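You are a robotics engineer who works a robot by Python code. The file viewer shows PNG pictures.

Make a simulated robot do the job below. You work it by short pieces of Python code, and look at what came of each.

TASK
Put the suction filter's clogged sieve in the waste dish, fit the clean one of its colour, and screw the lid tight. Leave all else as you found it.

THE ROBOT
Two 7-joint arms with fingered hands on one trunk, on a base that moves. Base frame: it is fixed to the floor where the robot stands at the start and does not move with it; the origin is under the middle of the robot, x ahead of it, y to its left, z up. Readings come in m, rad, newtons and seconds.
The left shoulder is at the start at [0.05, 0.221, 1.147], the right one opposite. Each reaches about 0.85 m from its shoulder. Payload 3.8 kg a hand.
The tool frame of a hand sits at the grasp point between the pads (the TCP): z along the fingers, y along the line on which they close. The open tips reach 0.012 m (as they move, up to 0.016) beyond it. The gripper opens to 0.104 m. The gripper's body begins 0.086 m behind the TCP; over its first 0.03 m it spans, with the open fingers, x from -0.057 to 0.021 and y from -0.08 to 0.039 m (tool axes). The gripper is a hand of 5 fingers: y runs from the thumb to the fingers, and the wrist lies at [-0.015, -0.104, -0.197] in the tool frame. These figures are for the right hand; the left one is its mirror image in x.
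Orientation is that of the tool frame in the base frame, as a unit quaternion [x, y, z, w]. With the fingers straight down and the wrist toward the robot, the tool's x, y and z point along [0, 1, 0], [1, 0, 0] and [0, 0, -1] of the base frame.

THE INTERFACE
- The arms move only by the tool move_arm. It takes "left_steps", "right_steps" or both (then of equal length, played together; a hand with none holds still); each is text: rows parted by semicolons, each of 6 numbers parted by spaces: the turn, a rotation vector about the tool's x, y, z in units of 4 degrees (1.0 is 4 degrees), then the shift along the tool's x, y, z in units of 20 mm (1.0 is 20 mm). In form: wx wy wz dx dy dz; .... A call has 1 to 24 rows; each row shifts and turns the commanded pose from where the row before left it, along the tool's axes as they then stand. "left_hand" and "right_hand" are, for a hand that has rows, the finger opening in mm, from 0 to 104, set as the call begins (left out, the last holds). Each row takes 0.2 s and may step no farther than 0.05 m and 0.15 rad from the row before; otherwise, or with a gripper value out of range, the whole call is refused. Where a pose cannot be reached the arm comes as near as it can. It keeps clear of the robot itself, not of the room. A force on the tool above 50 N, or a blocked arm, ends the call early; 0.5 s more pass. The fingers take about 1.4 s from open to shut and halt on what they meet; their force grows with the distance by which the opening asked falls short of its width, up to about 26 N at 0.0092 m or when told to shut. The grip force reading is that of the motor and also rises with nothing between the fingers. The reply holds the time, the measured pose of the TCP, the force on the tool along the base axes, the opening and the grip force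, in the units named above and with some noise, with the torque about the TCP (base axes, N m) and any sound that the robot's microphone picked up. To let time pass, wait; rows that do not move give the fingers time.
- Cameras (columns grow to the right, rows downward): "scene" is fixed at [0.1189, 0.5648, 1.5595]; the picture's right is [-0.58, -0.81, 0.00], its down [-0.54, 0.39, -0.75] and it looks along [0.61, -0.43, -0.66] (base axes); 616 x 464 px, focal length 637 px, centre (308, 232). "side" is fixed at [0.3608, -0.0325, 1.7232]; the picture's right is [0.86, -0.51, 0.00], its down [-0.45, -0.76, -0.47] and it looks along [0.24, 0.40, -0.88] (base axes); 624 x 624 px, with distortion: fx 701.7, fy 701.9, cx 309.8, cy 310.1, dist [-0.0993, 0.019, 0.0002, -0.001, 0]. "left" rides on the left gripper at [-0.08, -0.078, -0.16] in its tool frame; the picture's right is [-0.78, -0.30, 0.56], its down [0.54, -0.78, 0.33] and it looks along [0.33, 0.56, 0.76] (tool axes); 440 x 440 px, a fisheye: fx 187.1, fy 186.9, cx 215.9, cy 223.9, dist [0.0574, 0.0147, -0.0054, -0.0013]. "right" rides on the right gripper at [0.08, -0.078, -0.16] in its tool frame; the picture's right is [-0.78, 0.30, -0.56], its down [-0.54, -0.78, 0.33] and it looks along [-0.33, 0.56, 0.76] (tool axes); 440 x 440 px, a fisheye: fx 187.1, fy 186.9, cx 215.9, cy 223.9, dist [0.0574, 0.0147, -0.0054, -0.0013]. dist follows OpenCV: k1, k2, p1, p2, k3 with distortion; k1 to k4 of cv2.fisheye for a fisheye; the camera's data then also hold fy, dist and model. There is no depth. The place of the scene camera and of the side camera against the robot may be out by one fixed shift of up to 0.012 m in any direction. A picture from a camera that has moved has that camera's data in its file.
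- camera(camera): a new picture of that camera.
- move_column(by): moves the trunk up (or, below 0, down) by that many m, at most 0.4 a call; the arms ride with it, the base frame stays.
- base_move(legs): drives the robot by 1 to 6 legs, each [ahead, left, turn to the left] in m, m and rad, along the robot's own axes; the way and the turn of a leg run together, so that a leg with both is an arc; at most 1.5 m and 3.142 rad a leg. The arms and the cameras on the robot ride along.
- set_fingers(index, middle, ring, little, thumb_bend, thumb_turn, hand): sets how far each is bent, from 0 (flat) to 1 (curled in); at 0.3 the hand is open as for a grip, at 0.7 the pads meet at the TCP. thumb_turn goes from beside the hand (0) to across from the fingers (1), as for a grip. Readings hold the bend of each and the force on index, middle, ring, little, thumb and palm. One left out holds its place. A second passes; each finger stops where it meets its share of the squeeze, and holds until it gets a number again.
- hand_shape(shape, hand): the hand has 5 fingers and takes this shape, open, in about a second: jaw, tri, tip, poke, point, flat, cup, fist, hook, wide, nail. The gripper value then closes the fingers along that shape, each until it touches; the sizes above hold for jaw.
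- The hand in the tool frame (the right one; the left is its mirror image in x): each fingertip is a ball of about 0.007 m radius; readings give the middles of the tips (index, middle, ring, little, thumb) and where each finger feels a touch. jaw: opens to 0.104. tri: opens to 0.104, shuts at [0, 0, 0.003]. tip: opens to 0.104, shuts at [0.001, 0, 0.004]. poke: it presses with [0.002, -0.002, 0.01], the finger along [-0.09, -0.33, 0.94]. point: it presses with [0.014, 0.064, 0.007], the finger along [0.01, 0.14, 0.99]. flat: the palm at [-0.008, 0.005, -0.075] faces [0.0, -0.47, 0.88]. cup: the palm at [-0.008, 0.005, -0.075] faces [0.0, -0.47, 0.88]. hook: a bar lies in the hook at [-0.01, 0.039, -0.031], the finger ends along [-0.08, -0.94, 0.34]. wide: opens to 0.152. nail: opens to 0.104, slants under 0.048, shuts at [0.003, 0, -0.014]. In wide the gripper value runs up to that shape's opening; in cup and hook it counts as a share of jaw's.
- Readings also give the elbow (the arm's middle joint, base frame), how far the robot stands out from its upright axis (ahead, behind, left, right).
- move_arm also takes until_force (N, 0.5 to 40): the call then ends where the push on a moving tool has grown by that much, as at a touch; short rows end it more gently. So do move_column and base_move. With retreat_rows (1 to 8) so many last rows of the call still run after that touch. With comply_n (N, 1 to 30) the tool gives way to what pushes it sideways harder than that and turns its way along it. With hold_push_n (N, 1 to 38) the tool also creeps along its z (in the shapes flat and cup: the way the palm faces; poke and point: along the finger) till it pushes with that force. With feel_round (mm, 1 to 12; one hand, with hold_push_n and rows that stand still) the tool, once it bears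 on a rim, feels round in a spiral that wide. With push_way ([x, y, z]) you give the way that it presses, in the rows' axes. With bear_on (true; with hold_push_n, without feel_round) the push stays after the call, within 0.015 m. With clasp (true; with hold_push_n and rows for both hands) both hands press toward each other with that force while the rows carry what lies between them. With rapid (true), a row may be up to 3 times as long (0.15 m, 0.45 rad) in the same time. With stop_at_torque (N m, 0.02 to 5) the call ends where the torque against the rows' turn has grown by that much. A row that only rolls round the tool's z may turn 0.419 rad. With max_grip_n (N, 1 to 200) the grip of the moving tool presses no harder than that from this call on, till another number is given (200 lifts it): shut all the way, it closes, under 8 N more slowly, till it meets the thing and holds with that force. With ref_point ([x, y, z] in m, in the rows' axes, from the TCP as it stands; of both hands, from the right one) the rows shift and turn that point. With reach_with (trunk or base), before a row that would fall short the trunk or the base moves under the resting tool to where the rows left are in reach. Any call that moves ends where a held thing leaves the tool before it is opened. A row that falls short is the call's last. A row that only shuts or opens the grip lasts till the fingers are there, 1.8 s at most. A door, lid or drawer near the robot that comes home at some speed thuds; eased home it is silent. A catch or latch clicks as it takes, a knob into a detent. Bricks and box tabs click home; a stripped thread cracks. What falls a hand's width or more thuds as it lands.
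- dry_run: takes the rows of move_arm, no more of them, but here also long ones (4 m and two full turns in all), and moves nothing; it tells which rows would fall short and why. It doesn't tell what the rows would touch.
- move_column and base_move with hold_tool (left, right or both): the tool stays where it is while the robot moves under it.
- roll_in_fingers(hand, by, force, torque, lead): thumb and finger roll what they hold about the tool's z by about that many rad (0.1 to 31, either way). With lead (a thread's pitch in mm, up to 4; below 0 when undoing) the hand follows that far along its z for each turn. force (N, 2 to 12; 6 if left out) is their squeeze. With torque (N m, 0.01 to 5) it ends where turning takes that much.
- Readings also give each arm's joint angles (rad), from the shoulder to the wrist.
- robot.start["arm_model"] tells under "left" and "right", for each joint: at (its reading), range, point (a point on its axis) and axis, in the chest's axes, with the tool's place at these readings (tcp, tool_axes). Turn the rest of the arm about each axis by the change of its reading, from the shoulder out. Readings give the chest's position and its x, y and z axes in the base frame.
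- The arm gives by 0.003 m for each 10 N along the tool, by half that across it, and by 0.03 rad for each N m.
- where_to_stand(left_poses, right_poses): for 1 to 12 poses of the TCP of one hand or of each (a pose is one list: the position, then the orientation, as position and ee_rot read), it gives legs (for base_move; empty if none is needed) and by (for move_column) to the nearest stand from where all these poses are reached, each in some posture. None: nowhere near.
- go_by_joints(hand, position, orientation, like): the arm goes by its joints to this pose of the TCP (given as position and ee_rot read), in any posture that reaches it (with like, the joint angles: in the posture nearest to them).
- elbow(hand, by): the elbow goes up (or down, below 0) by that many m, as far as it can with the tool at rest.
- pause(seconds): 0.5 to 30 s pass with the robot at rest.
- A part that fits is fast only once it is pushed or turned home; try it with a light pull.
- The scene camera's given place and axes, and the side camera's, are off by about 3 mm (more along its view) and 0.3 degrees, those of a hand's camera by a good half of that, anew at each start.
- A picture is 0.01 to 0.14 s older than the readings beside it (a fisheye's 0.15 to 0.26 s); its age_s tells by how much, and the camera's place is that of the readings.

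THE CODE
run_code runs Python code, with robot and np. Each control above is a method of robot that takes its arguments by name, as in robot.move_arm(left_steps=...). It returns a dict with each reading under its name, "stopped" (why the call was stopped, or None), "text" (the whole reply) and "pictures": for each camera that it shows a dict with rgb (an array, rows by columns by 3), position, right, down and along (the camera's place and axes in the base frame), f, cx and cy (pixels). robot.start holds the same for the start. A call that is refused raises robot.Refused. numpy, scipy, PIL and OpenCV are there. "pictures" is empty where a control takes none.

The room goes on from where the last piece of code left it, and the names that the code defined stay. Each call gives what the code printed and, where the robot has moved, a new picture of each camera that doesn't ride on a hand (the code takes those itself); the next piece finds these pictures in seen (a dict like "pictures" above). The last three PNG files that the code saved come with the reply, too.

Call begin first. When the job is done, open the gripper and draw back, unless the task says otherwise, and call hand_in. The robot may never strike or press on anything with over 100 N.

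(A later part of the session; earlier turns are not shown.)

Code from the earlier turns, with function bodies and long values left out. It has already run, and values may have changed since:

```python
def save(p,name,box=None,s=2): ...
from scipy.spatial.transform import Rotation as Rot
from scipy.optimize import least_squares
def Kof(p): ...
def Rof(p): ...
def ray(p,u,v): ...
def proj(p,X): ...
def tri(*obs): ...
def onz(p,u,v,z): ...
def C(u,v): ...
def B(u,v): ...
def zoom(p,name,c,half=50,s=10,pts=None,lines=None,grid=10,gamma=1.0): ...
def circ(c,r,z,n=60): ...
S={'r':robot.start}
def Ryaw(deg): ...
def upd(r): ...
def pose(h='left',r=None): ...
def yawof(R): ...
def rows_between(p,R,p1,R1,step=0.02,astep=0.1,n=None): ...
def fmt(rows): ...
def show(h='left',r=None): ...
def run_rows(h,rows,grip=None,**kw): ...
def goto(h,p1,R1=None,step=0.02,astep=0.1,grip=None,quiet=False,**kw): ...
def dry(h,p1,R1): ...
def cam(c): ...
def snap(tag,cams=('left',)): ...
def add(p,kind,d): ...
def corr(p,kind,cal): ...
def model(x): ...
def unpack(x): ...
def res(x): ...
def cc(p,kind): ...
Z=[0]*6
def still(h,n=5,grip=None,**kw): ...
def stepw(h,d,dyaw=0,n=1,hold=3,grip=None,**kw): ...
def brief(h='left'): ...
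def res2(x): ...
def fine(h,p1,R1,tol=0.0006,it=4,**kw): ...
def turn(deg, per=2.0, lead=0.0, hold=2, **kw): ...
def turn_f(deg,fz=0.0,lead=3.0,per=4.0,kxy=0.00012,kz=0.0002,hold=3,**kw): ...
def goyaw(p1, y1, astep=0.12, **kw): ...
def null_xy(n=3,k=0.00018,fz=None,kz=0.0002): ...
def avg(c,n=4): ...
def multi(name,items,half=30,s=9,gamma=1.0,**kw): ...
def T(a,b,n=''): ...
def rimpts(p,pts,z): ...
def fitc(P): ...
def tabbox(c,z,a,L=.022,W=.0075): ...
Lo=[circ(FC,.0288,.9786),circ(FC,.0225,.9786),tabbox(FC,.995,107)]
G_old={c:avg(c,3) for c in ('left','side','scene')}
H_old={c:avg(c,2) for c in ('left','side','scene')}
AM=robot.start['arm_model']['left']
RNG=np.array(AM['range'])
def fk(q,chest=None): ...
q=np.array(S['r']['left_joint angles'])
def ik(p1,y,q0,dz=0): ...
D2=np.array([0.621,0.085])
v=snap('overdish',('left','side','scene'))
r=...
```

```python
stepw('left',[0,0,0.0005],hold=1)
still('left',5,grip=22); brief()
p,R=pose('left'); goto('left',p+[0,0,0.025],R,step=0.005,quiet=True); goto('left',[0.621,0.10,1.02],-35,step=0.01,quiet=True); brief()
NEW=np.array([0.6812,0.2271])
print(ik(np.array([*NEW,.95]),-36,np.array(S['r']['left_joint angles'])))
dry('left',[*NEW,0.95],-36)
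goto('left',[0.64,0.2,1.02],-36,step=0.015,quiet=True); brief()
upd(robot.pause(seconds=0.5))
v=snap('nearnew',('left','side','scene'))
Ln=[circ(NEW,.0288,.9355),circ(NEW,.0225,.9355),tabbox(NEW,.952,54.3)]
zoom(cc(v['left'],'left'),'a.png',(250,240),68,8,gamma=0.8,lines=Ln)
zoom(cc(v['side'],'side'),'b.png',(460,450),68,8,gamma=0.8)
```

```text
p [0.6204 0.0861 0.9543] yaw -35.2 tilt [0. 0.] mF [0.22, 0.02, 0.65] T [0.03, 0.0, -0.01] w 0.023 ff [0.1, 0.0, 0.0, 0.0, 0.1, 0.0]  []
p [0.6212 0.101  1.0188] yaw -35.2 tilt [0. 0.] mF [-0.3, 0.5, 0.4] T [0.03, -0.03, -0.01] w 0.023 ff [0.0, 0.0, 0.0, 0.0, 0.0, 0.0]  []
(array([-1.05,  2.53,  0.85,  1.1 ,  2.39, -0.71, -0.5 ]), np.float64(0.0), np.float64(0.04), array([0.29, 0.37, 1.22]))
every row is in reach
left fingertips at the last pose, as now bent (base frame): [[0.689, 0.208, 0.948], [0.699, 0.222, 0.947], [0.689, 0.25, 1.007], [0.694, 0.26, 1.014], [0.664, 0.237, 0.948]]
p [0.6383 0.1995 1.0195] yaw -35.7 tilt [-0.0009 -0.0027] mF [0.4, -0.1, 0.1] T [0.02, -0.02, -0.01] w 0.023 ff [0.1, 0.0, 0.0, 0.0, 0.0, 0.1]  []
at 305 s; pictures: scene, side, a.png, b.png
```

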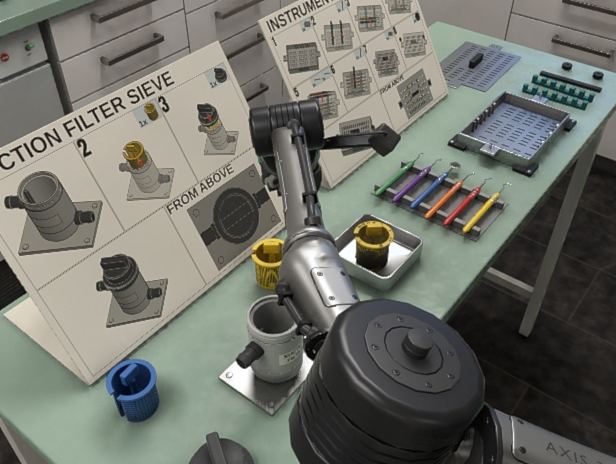

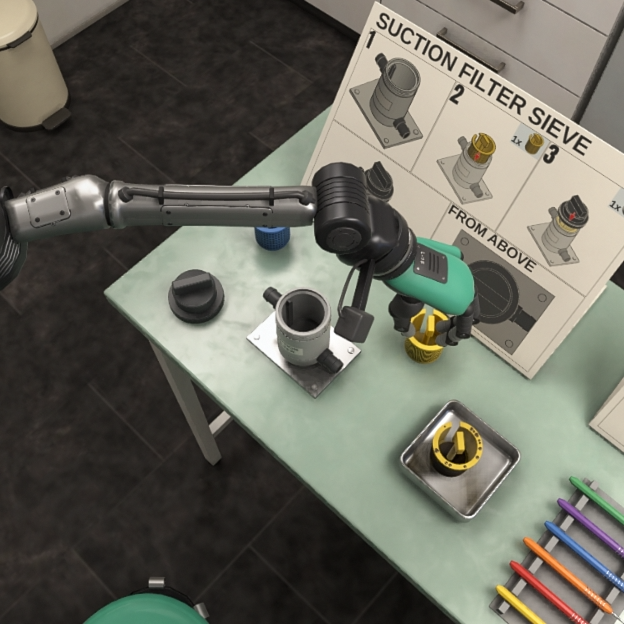

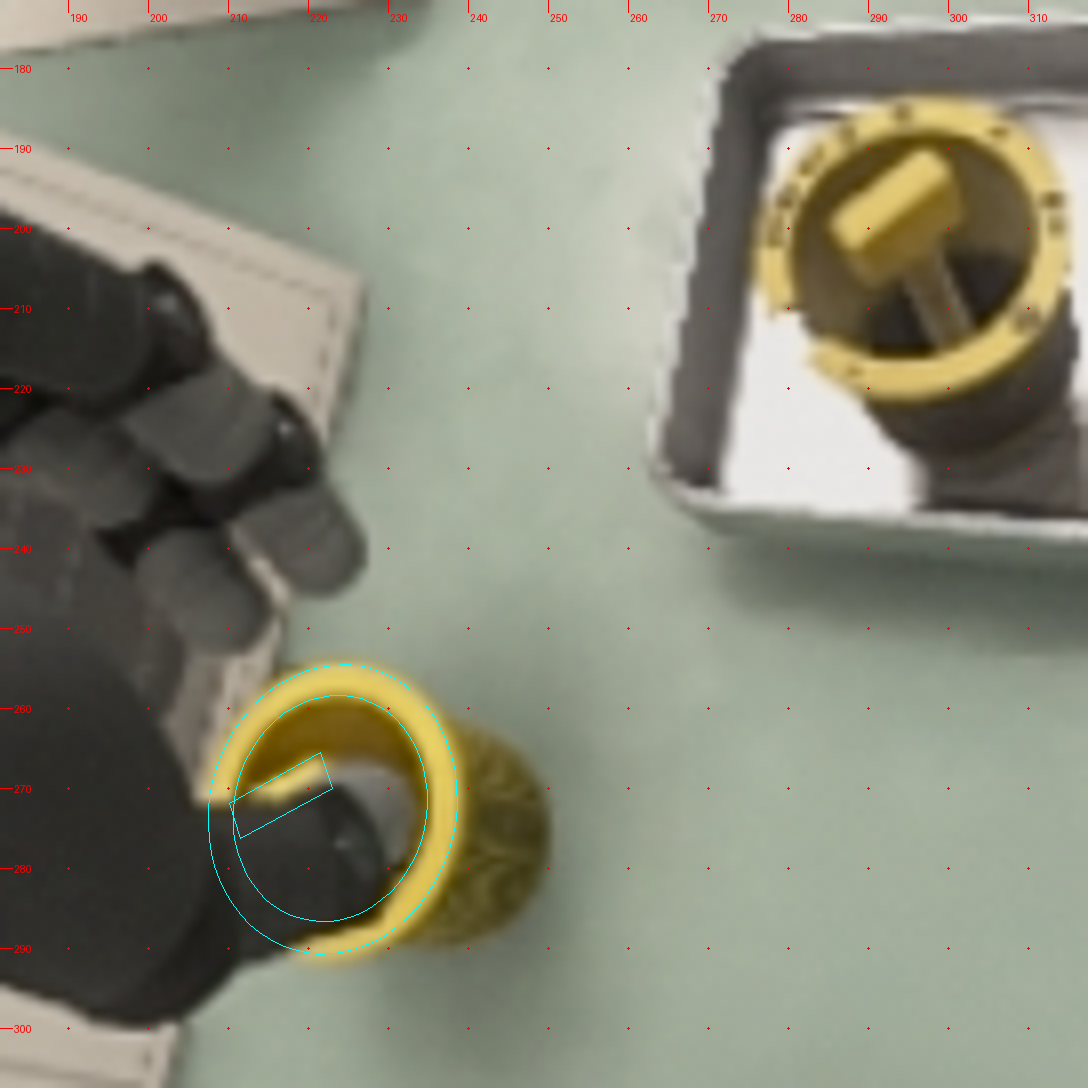

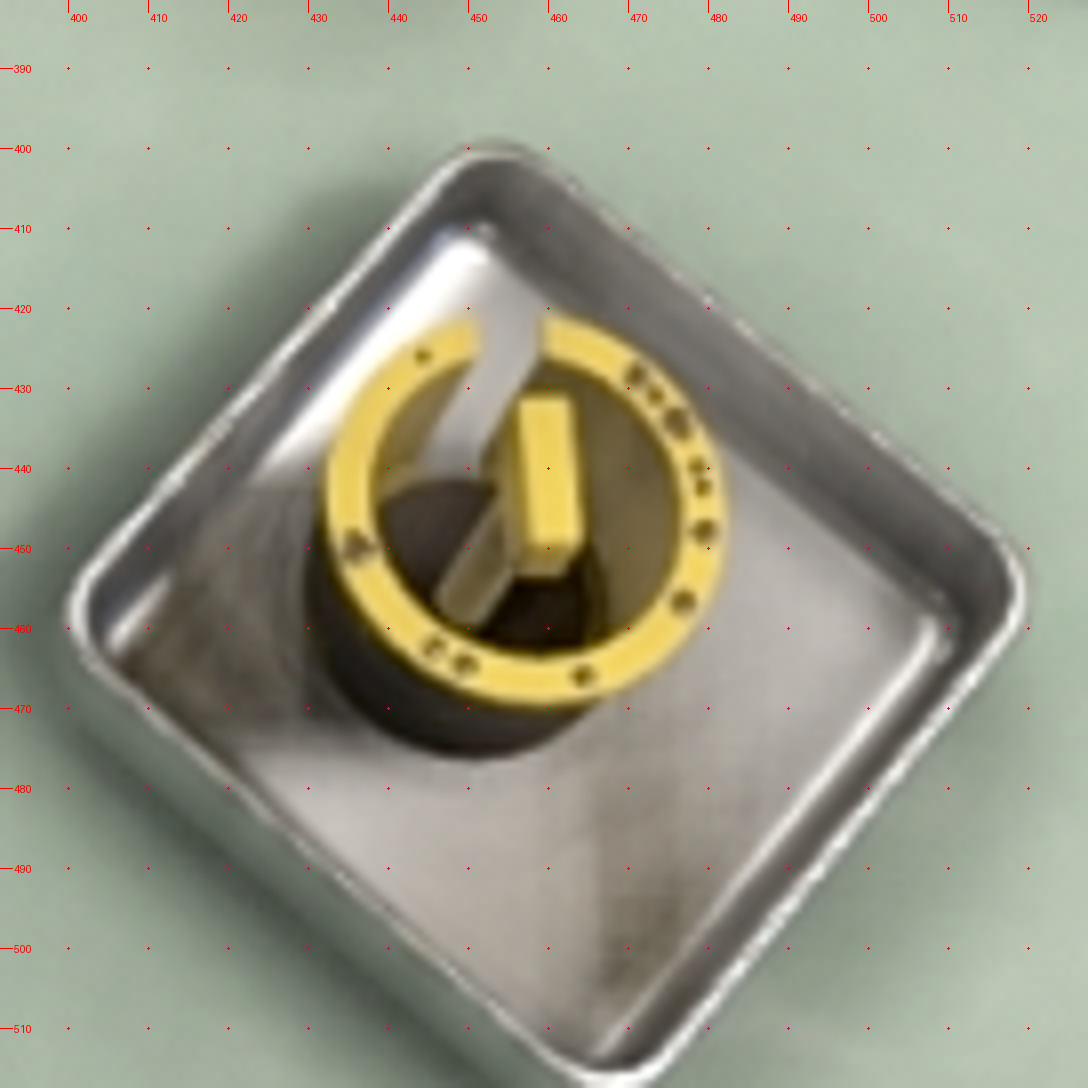

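```python
goto('left',[0.681,0.2268,0.985],-36,step=0.01,quiet=True); brief()
fine('left',[0.681,0.2268,0.968],-36,tol=0.001,it=3); print(S['r']['left_joint angles'])
upd(robot.pause(seconds=0.5))
v=snap('overnew',('left','side','scene'))
zoom(cc(v['left'],'left'),'a.png',(230,260),50,11,gamma=0.7,lines=Ln)
save(v['left'],'b.png',None,2.4)
```

```text
p [0.6805 0.224  0.9846] yaw -36.3 tilt [0.0018 0.0054] mF [-0.7, 0.4, -0.1] T [0.04, 0.02, 0.03] w 0.023 ff [0.0, 0.0, 0.0, 0.0, 0.0, 0.1]  []
p [0.6814 0.2259 0.9678] yaw -36.3 tilt [ 0.0045 -0.0044] mF [-0.2, 1.0, -0.3] T [-0.01, -0.01, 0.0] w 0.023 ff [0.1, 0.0, 0.0, 0.0, 0.1, 0.0]  []
[-1.178, 2.454, 1.162, 1.093, 2.093, -0.829, -0.389]
at 309 s; pictures: scene, side, a.png, b.png
```

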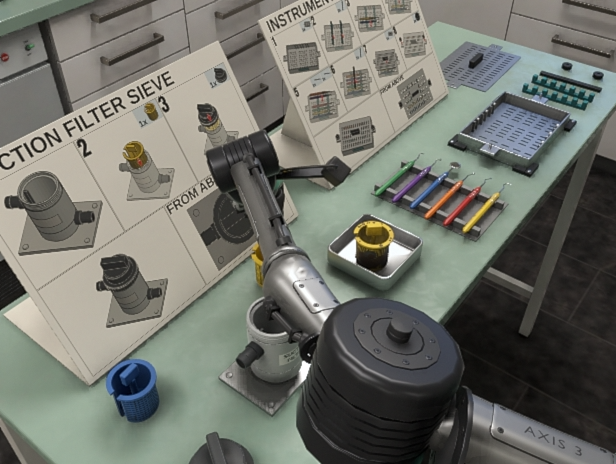

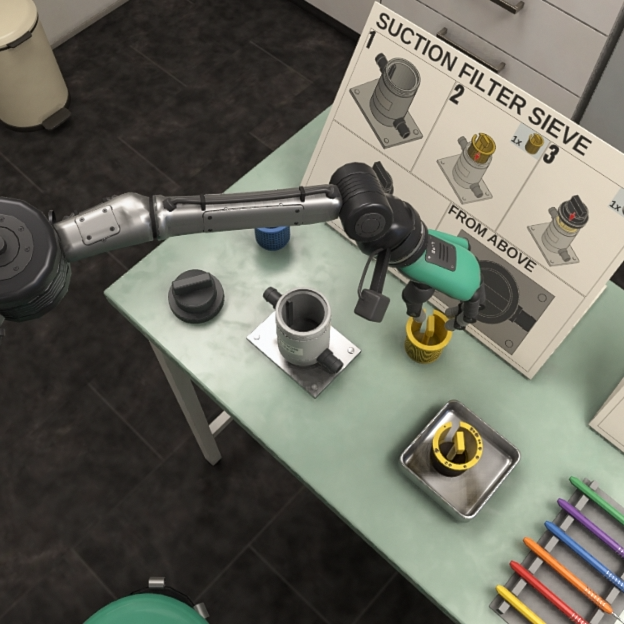

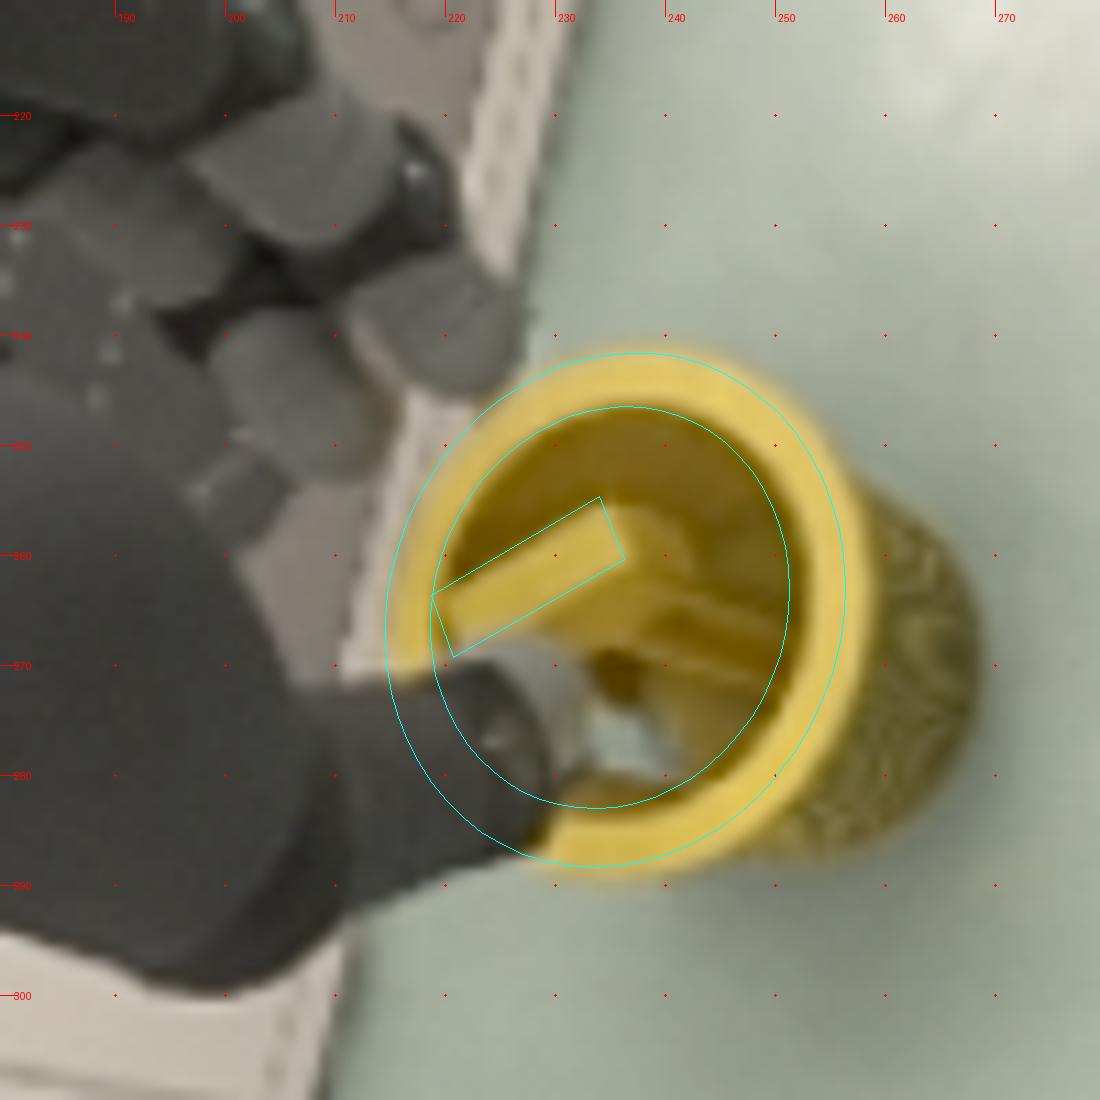

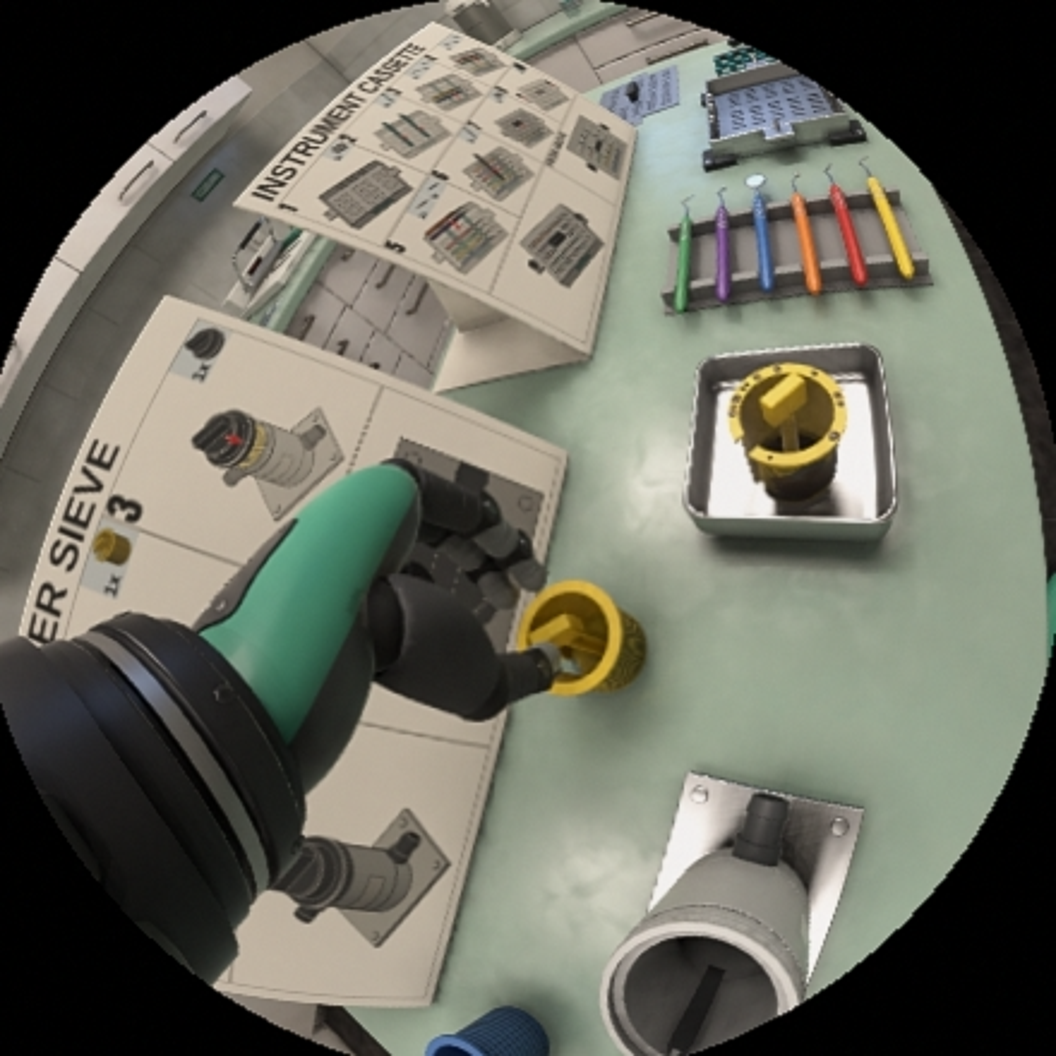

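```python
dry('left',[0.6806,0.2262,0.9505],-36)
r=goto('left',[0.6806,0.2262,0.953],-36,step=0.004,until_force=4,quiet=True); brief()
fine('left',[0.6806,0.2262,0.9502],-36,tol=0.0009,it=3)
v=snap('atnew',('left',))
zoom(cc(v['left'],'left'),'b.png',(225,260),45,12,gamma=0.7,lines=Ln)
print(S['r']['left_joint angles'])
```

```text
every row is in reach
left fingertips at the last pose, as now bent (base frame): [[0.69, 0.209, 0.948], [0.7, 0.223, 0.947], [0.69, 0.251, 1.006], [0.695, 0.26, 1.013], [0.665, 0.238, 0.948]]
p [0.6811 0.226  0.953 ] yaw -36.2 tilt [-0.0045 -0.    ] mF [0.6, -0.1, -0.3] T [0.0, -0.02, -0.01] w 0.023 ff [0.0, 0.1, 0.0, 0.0, 0.0, 0.0]  []
p [0.6798 0.2258 0.9515] yaw -36.1 tilt [0.0063 0.0009] mF [-0.8, 0.3, -0.1] T [-0.02, -0.02, -0.01] w 0.023 ff [0.0, 0.1, 0.0, 0.0, 0.1, 0.1]  []
[-1.176, 2.457, 1.108, 1.11, 2.114, -0.778, -0.389]
at 312 s; pictures: scene, side, b.png
```

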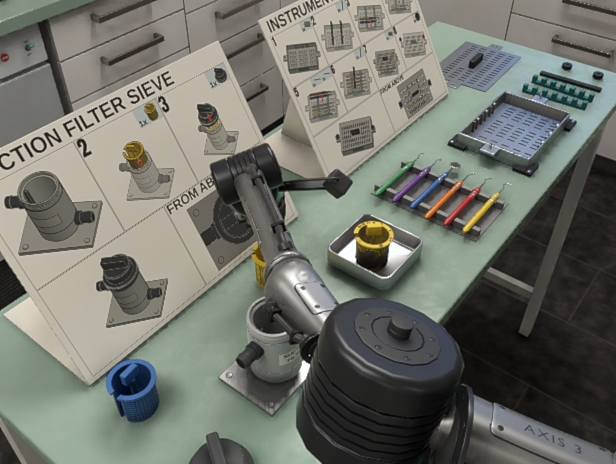

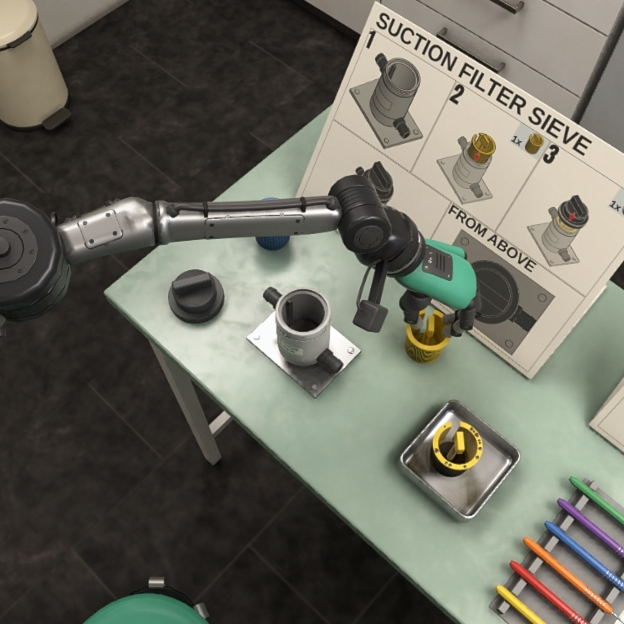

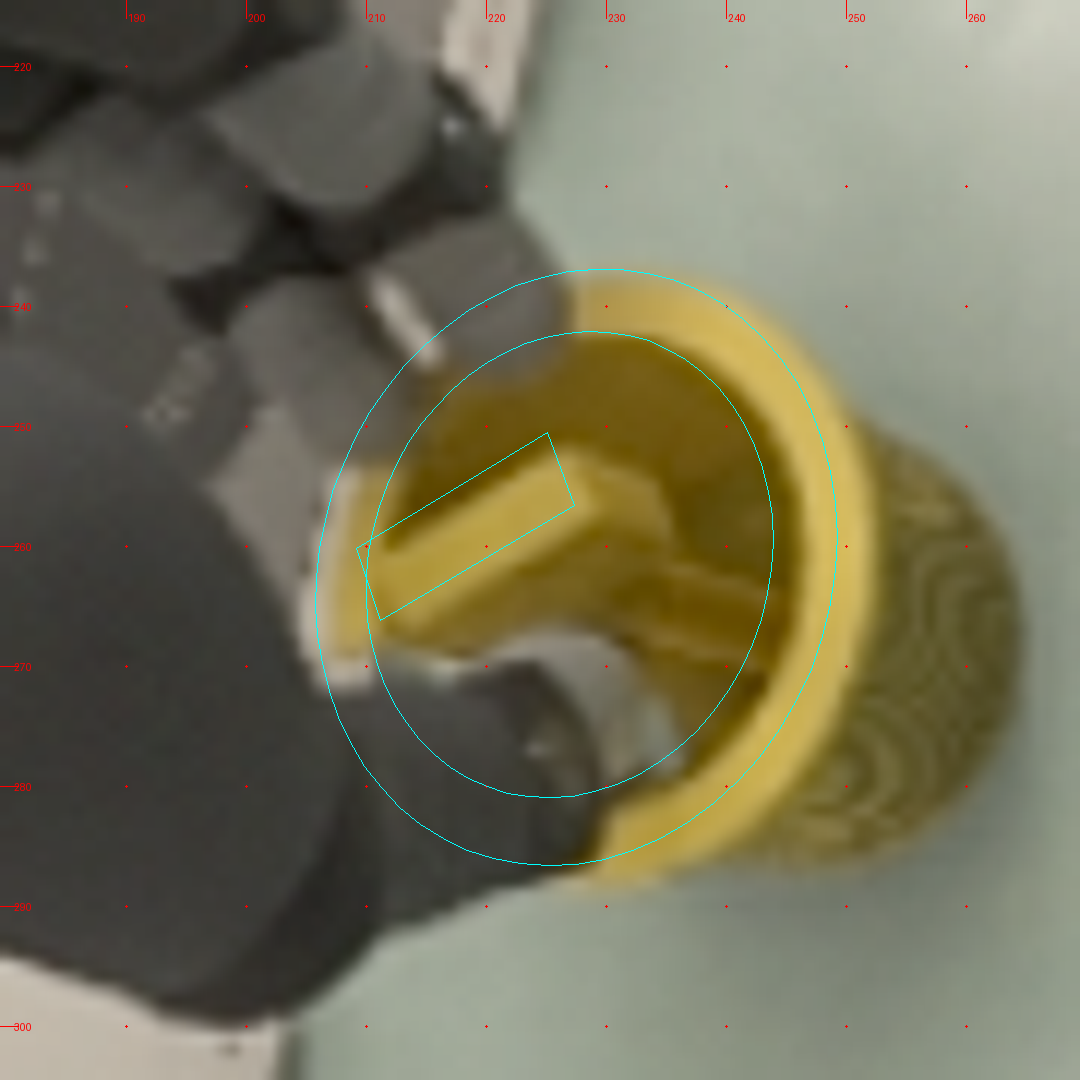

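```python
upd(robot.pause(seconds=0.7)); brief()
N1={c:avg(c,3) for c in ('left','side')}
p,R=pose('left'); tips=p+np.array(S['r']['left_fingertips'])@R.T
multi('a.png',[(N1['left'],(225,260)),(G_old['left'],(225,260))],half=35,s=11,gamma=0.7,lines=Ln+Lo)
zoom(N1['side'],'b.png',(432,320),40,12,gamma=0.6,lines=Ln,pts=tips)
```

```text
p [0.6797 0.2259 0.9516] yaw -36.1 tilt [0.0063 0.0009] mF [0.08, -0.3, -0.23] T [0.0, 0.03, 0.02] w 0.023 ff [0.1, 0.0, 0.1, 0.0, 0.0, 0.0]  []
at 313 s; pictures: scene, side, a.png, b.png
```

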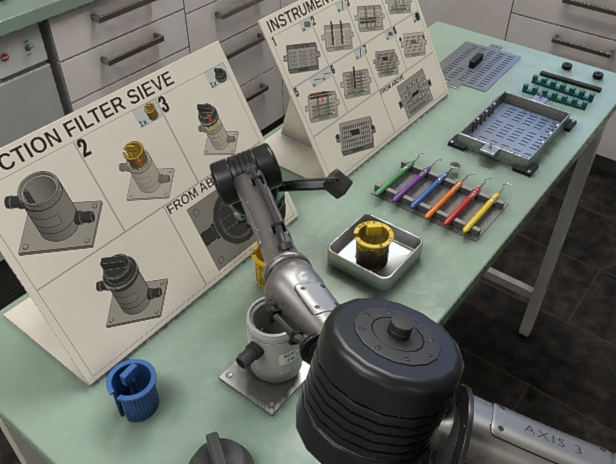

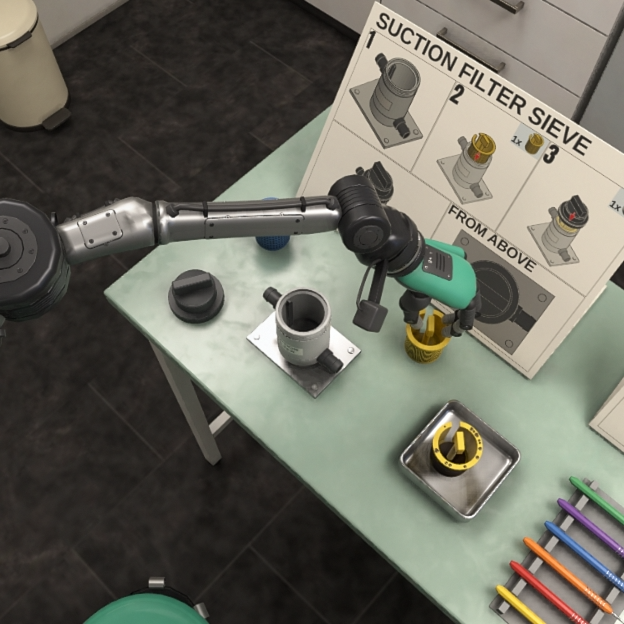

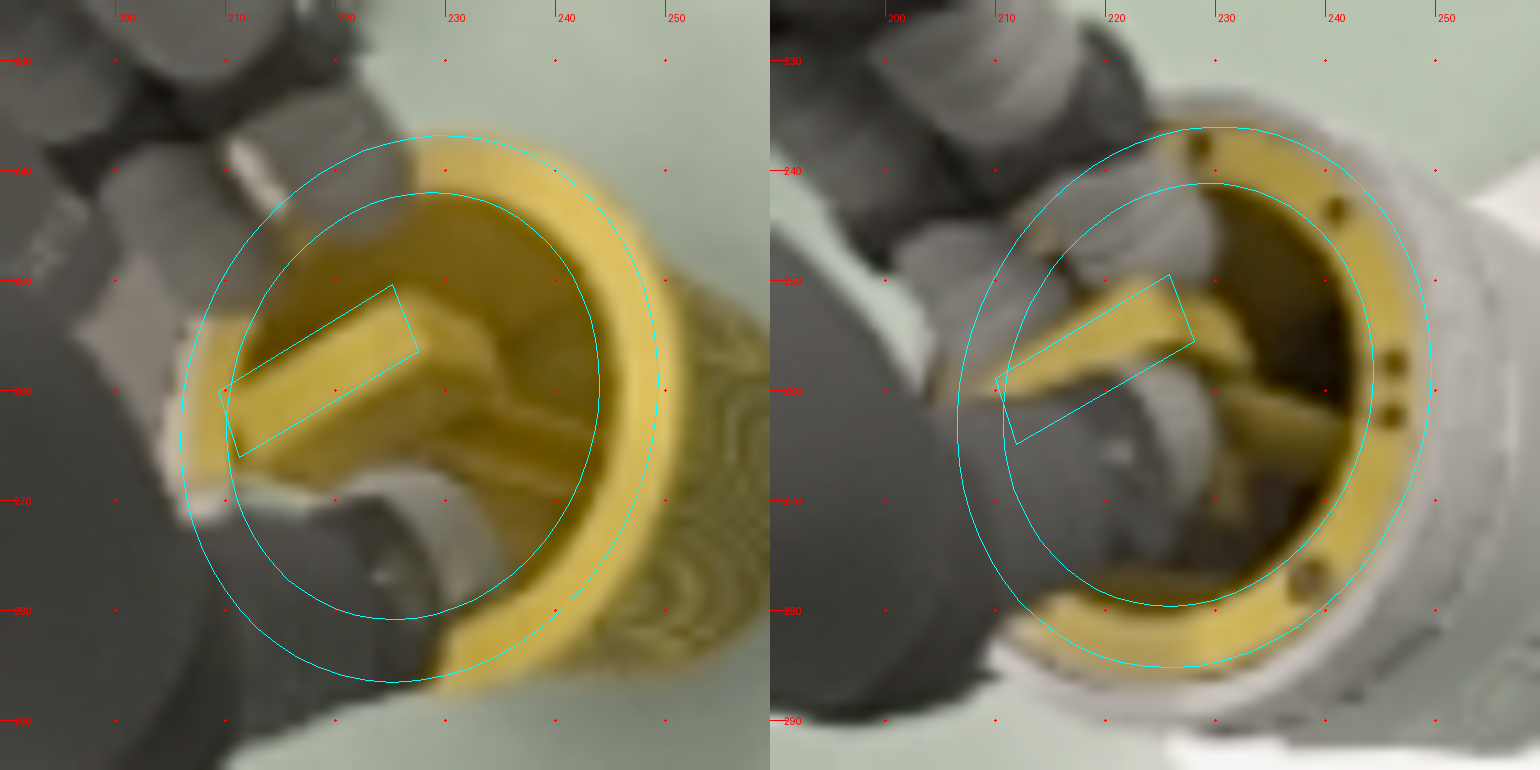

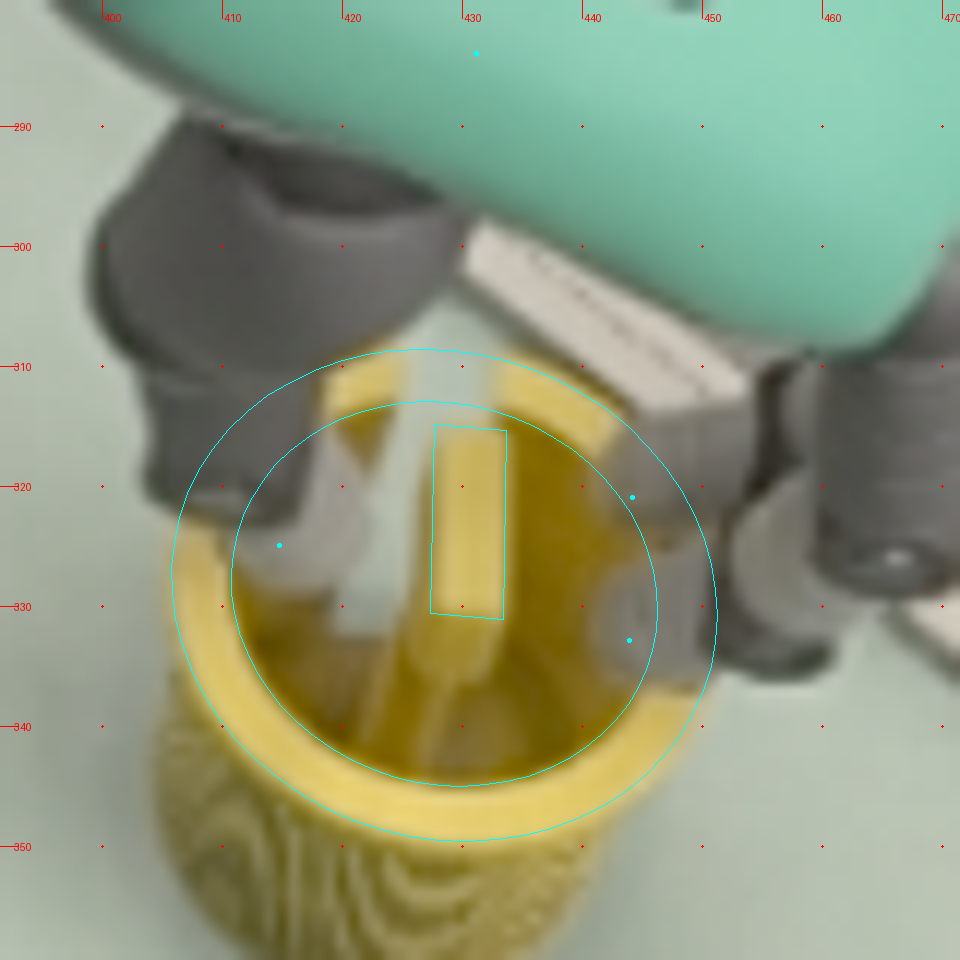

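```python
def stept(d,w=(0,0,0),hold=3,**kw):
    r=run_rows('left',[np.r_[np.array(w)/4,np.array(d)/20]]+[Z]*hold,**kw); brief(); return r
stept([-1.5,-2,1.2])
upd(robot.pause(seconds=0.5))
N1={c:avg(c,2) for c in ('left','side')}
p,R=pose('left'); tips=p+np.array(S['r']['left_fingertips'])@R.T
multi('a.png',[(N1['left'],(225,260)),(G_old['left'],(225,260))],half=35,s=11,gamma=0.7,lines=Ln+Lo)
zoom(N1['side'],'b.png',(432,320),40,12,gamma=0.6,lines=Ln,pts=tips)
```

```text
p [0.6783 0.2258 0.9505] yaw -36.1 tilt [0.0063 0.0009] mF [-0.16, 0.11, -0.19] T [0.02, -0.01, 0.0] w 0.023 ff [0.0, 0.1, 0.1, 0.0, 0.0, 0.0]  []
at 314 s; pictures: scene, side, a.png, b.png
```

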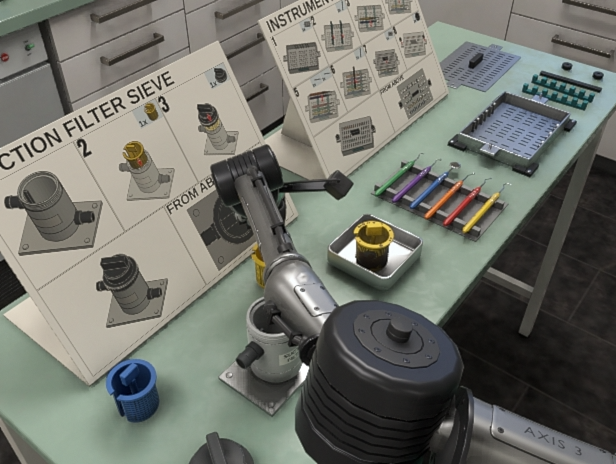

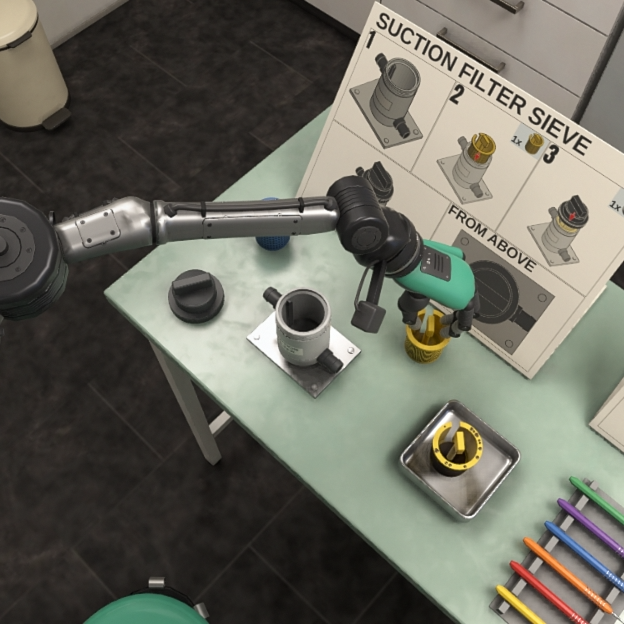

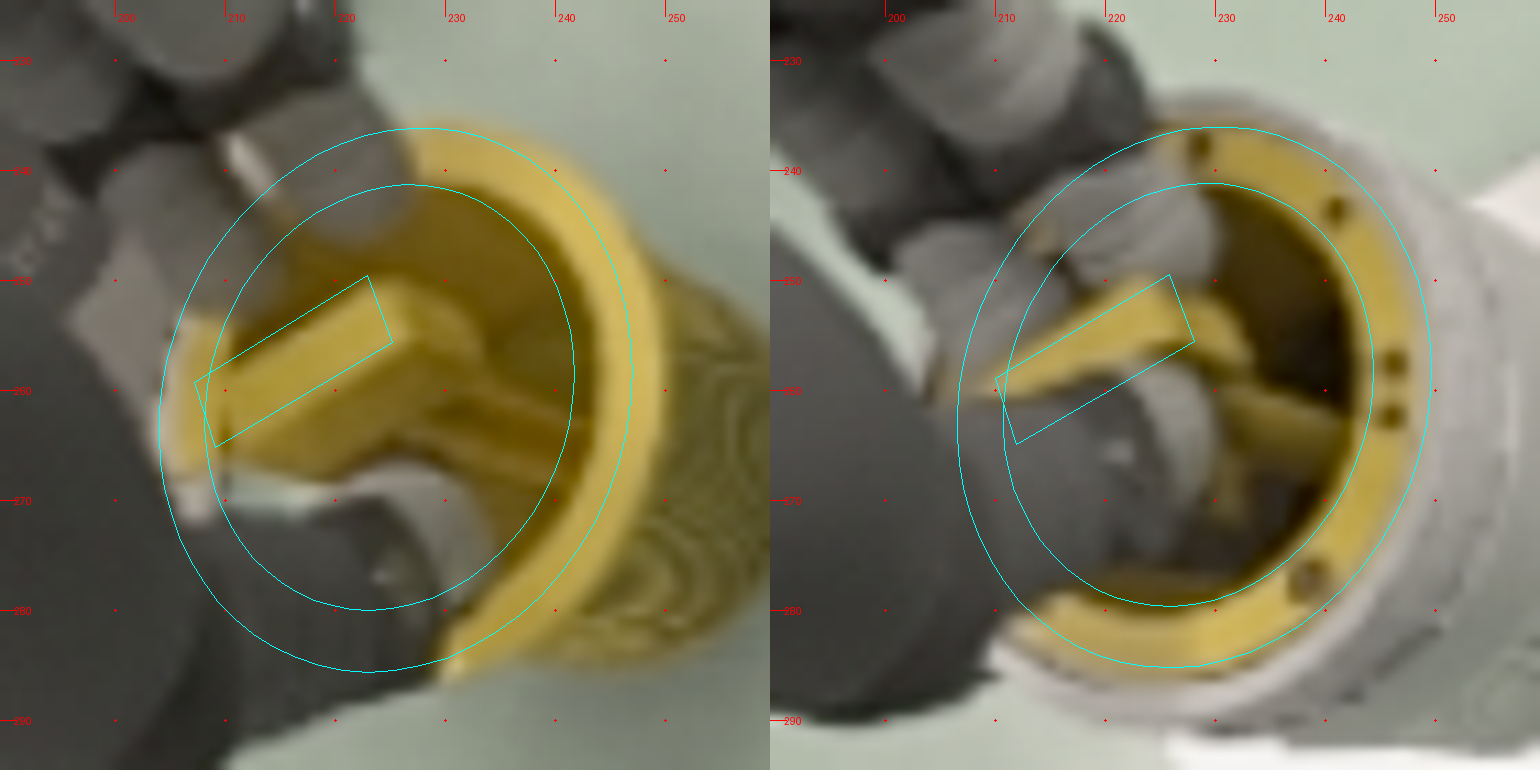

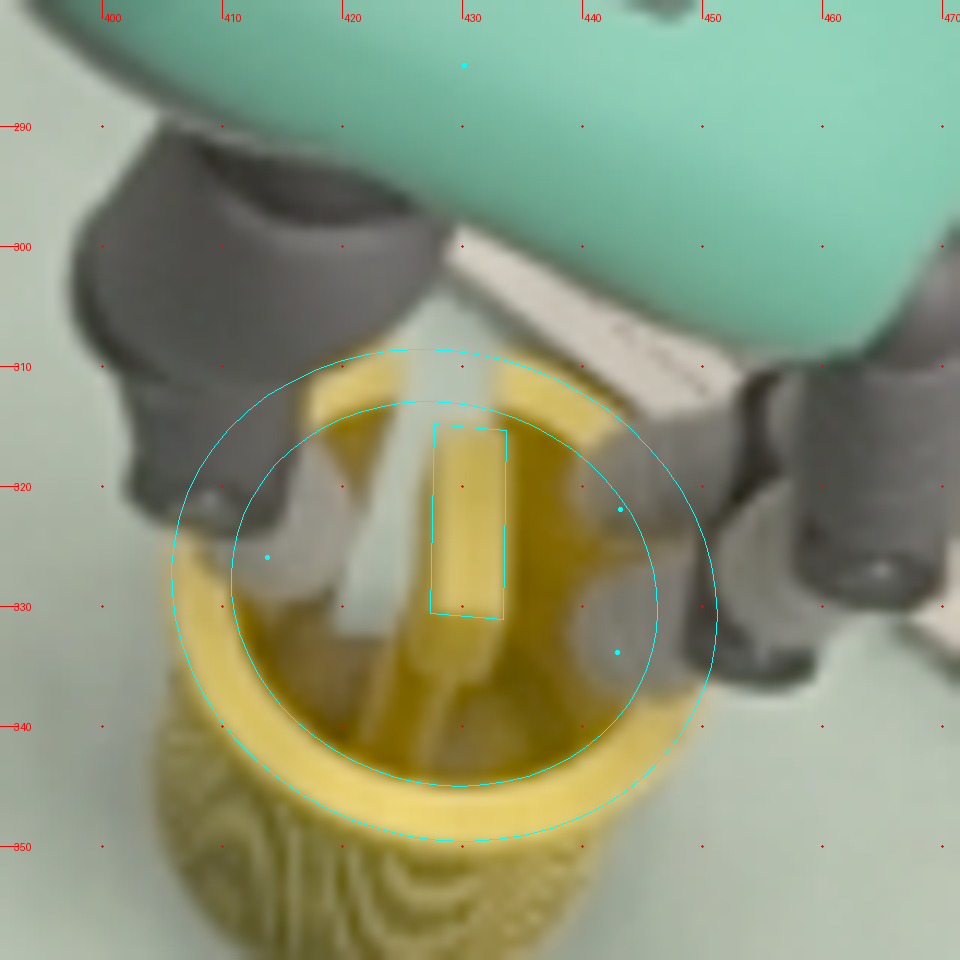

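```python
r=still('left',7,grip=0,max_grip_n=16); brief(); print(r['left_fingertips'],r.get('left_touch'),r['left_grip_force'])
NEWPOSE=pose('left')
p,R=pose('left'); r=goto('left',p+[0,0,0.02],R,step=0.004,quiet=True); brief()
upd(robot.pause(seconds=0.5))
N2={c:avg(c,3) for c in ('left','side')}
multi('a.png',[(N2['left'],(235,260)),(H_old['left'],(235,260))],half=35,s=11,gamma=0.7)
zoom(N2['side'],'b.png',(432,320),40,12,gamma=0.6)
print(S['r']['left_fingertips'],S['r'].get('left_touch'))
```

```text
p [0.6783 0.2259 0.9505] yaw -36.1 tilt [0.0063 0.0009] mF [0.04, -0.09, 0.35] T [0.03, 0.0, 0.0] w 0.0026 ff [8.1, 7.6, 0.1, 0.0, 15.6, 0.0]  []
[[-0.0086, 0.0075, 0.0036], [0.0092, 0.0078, 0.0042], [0.0248, -0.0045, -0.0647], [0.0372, -0.0053, -0.0699], [0.0001, -0.009, 0.0028]] [[-0.0083, 0.0042, 0.0041], [0.0084, 0.0022, 0.0042], None, None, [0.0001, -0.0041, 0.0033]] 16.1
p [0.6777 0.2261 0.9693] yaw -36.1 tilt [0.0063 0.0009] mF [0.1, -0.4, -0.9] T [0.0, -0.03, 0.01] w 0.0026 ff [8.0, 7.6, 0.0, 0.0, 15.6, 0.0]  []
[[-0.0086, 0.0075, 0.0036], [0.0092, 0.0078, 0.0042], [0.0248, -0.0045, -0.0647], [0.0372, -0.0053, -0.0699], [0.0001, -0.009, 0.0028]] [[-0.0077, 0.0038, 0.0043], [0.0081, 0.0026, 0.0035], None, None, [-0.0001, -0.0039, 0.003]]
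at 319 s; pictures: scene, side, a.png, b.png
```

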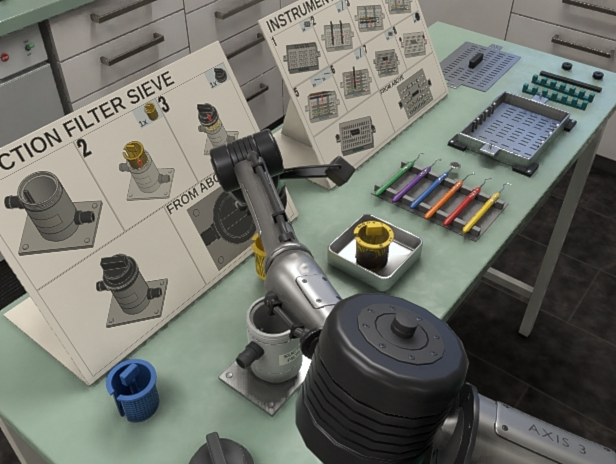

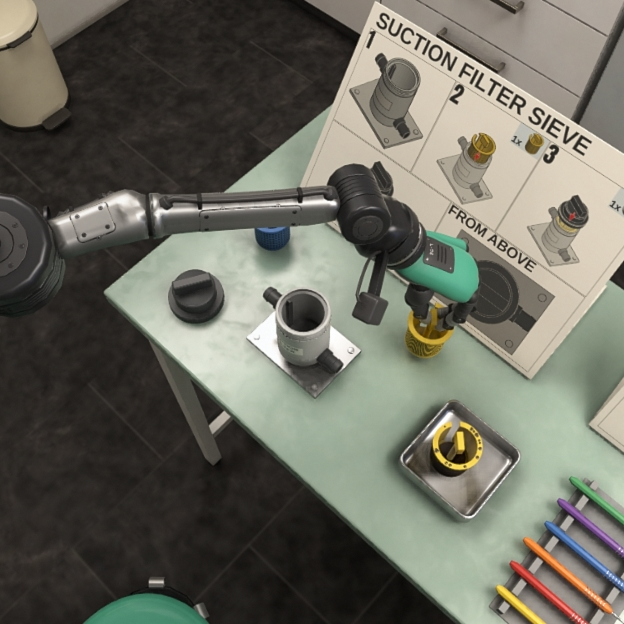

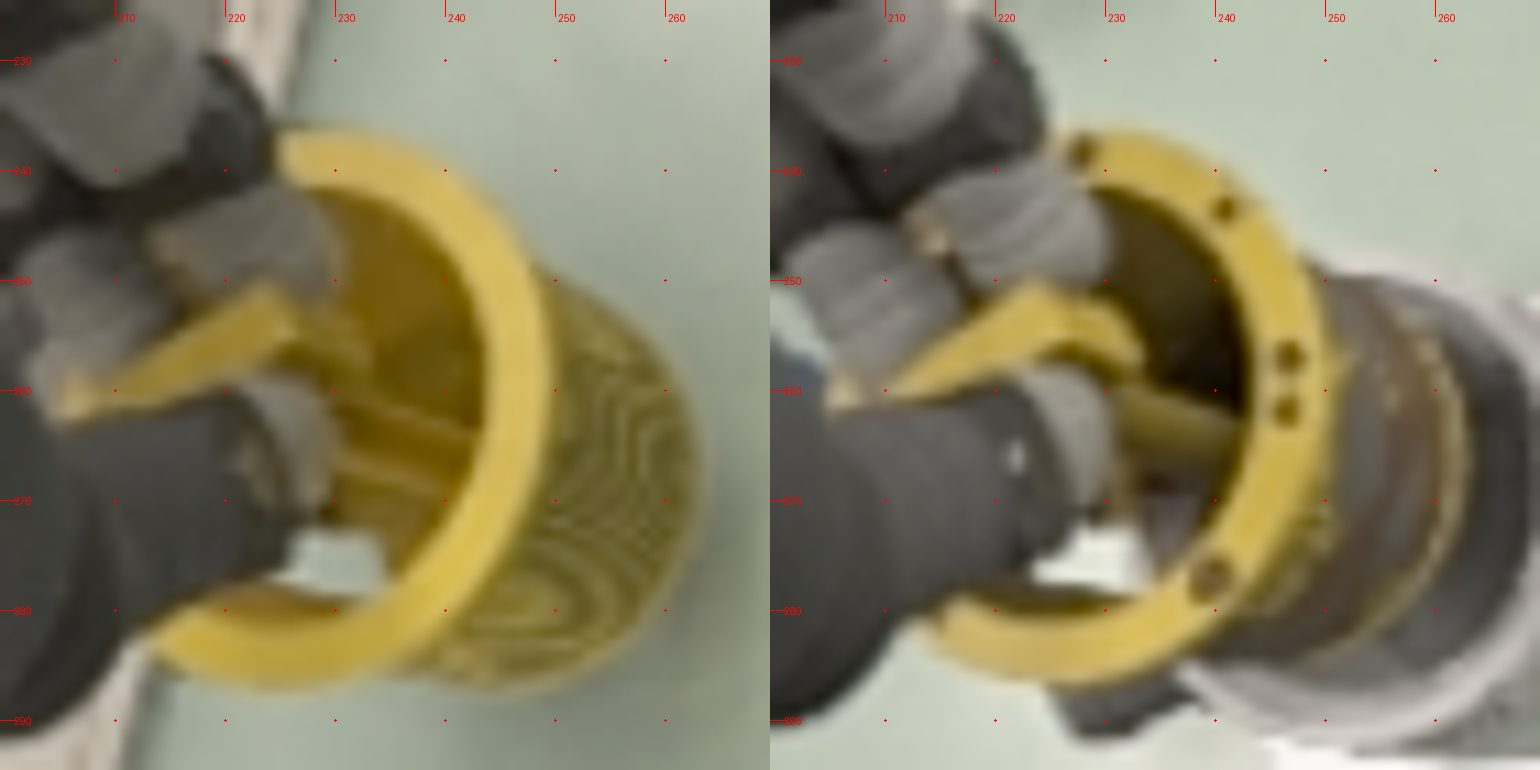

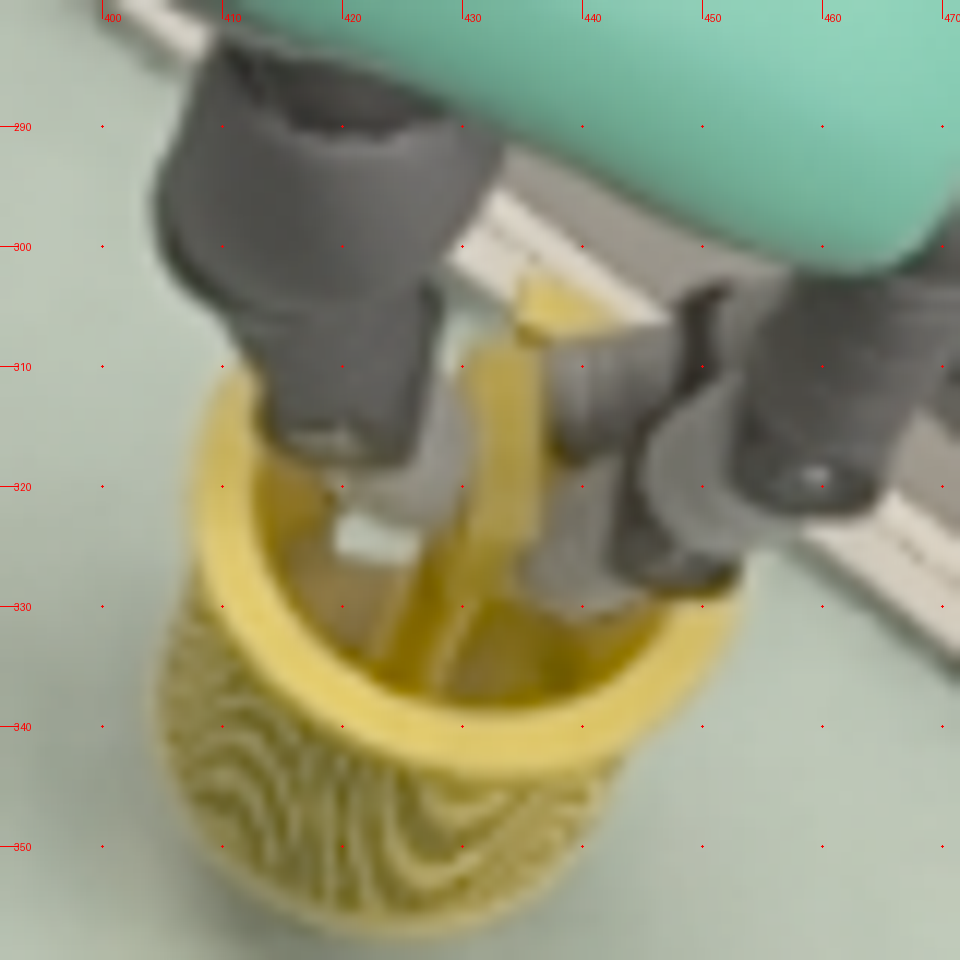

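```python
goto('left',[0.672,0.228,1.07],-36,step=0.012,quiet=True); brief()
goto('left',[0.5447,0.3084,1.072],17.2,step=0.012,astep=0.08,quiet=True); brief()
fine('left',[0.5447,0.3084,1.0673],17.2,tol=0.001,it=3); print(S['r']['left_joint angles'])
upd(robot.pause(seconds=0.5))
H_new={c:avg(c,3) for c in ('left','side','scene')}
multi('a.png',[(H_new['left'],(245,265)),(H_old['left'],(245,265))],half=35,s=11,gamma=0.7)
multi('b.png',[(H_new['scene'],(273,297)),(H_old['scene'],(273,297))],half=42,s=9,gamma=0.7)
multi('c.png',[(H_new['side'],(303,300)),(H_old['side'],(303,300))],half=42,s=9,gamma=0.7)
```

```text
p [0.673  0.2282 1.0719] yaw -36.0 tilt [0. 0.] mF [-0.7, 0.3, -0.4] T [-0.02, 0.03, 0.01] w 0.0034 ff [7.4, 8.0, 0.1, 0.1, 15.5, 0.0]  []
p [0.5442 0.307  1.071 ] yaw 17.6 tilt [-0.0028 -0.0004] mF [0.3, -0.7, -1.1] T [0.0, -0.02, 0.01] w 0.0034 ff [7.2, 8.3, 0.0, 0.1, 15.5, 0.1]  []
p [0.5445 0.3071 1.0664] yaw 17.5 tilt [0.0052 0.0037] mF [-1.7, 0.2, -0.8] T [-0.05, -0.02, 0.01] w 0.0034 ff [7.2, 8.4, 0.1, 0.0, 15.5, 0.0]  []
[-0.394, 2.126, 0.67, 1.892, 1.466, -1.119, 1.087]
at 327 s; pictures: scene, side, a.png, b.png, c.png
```

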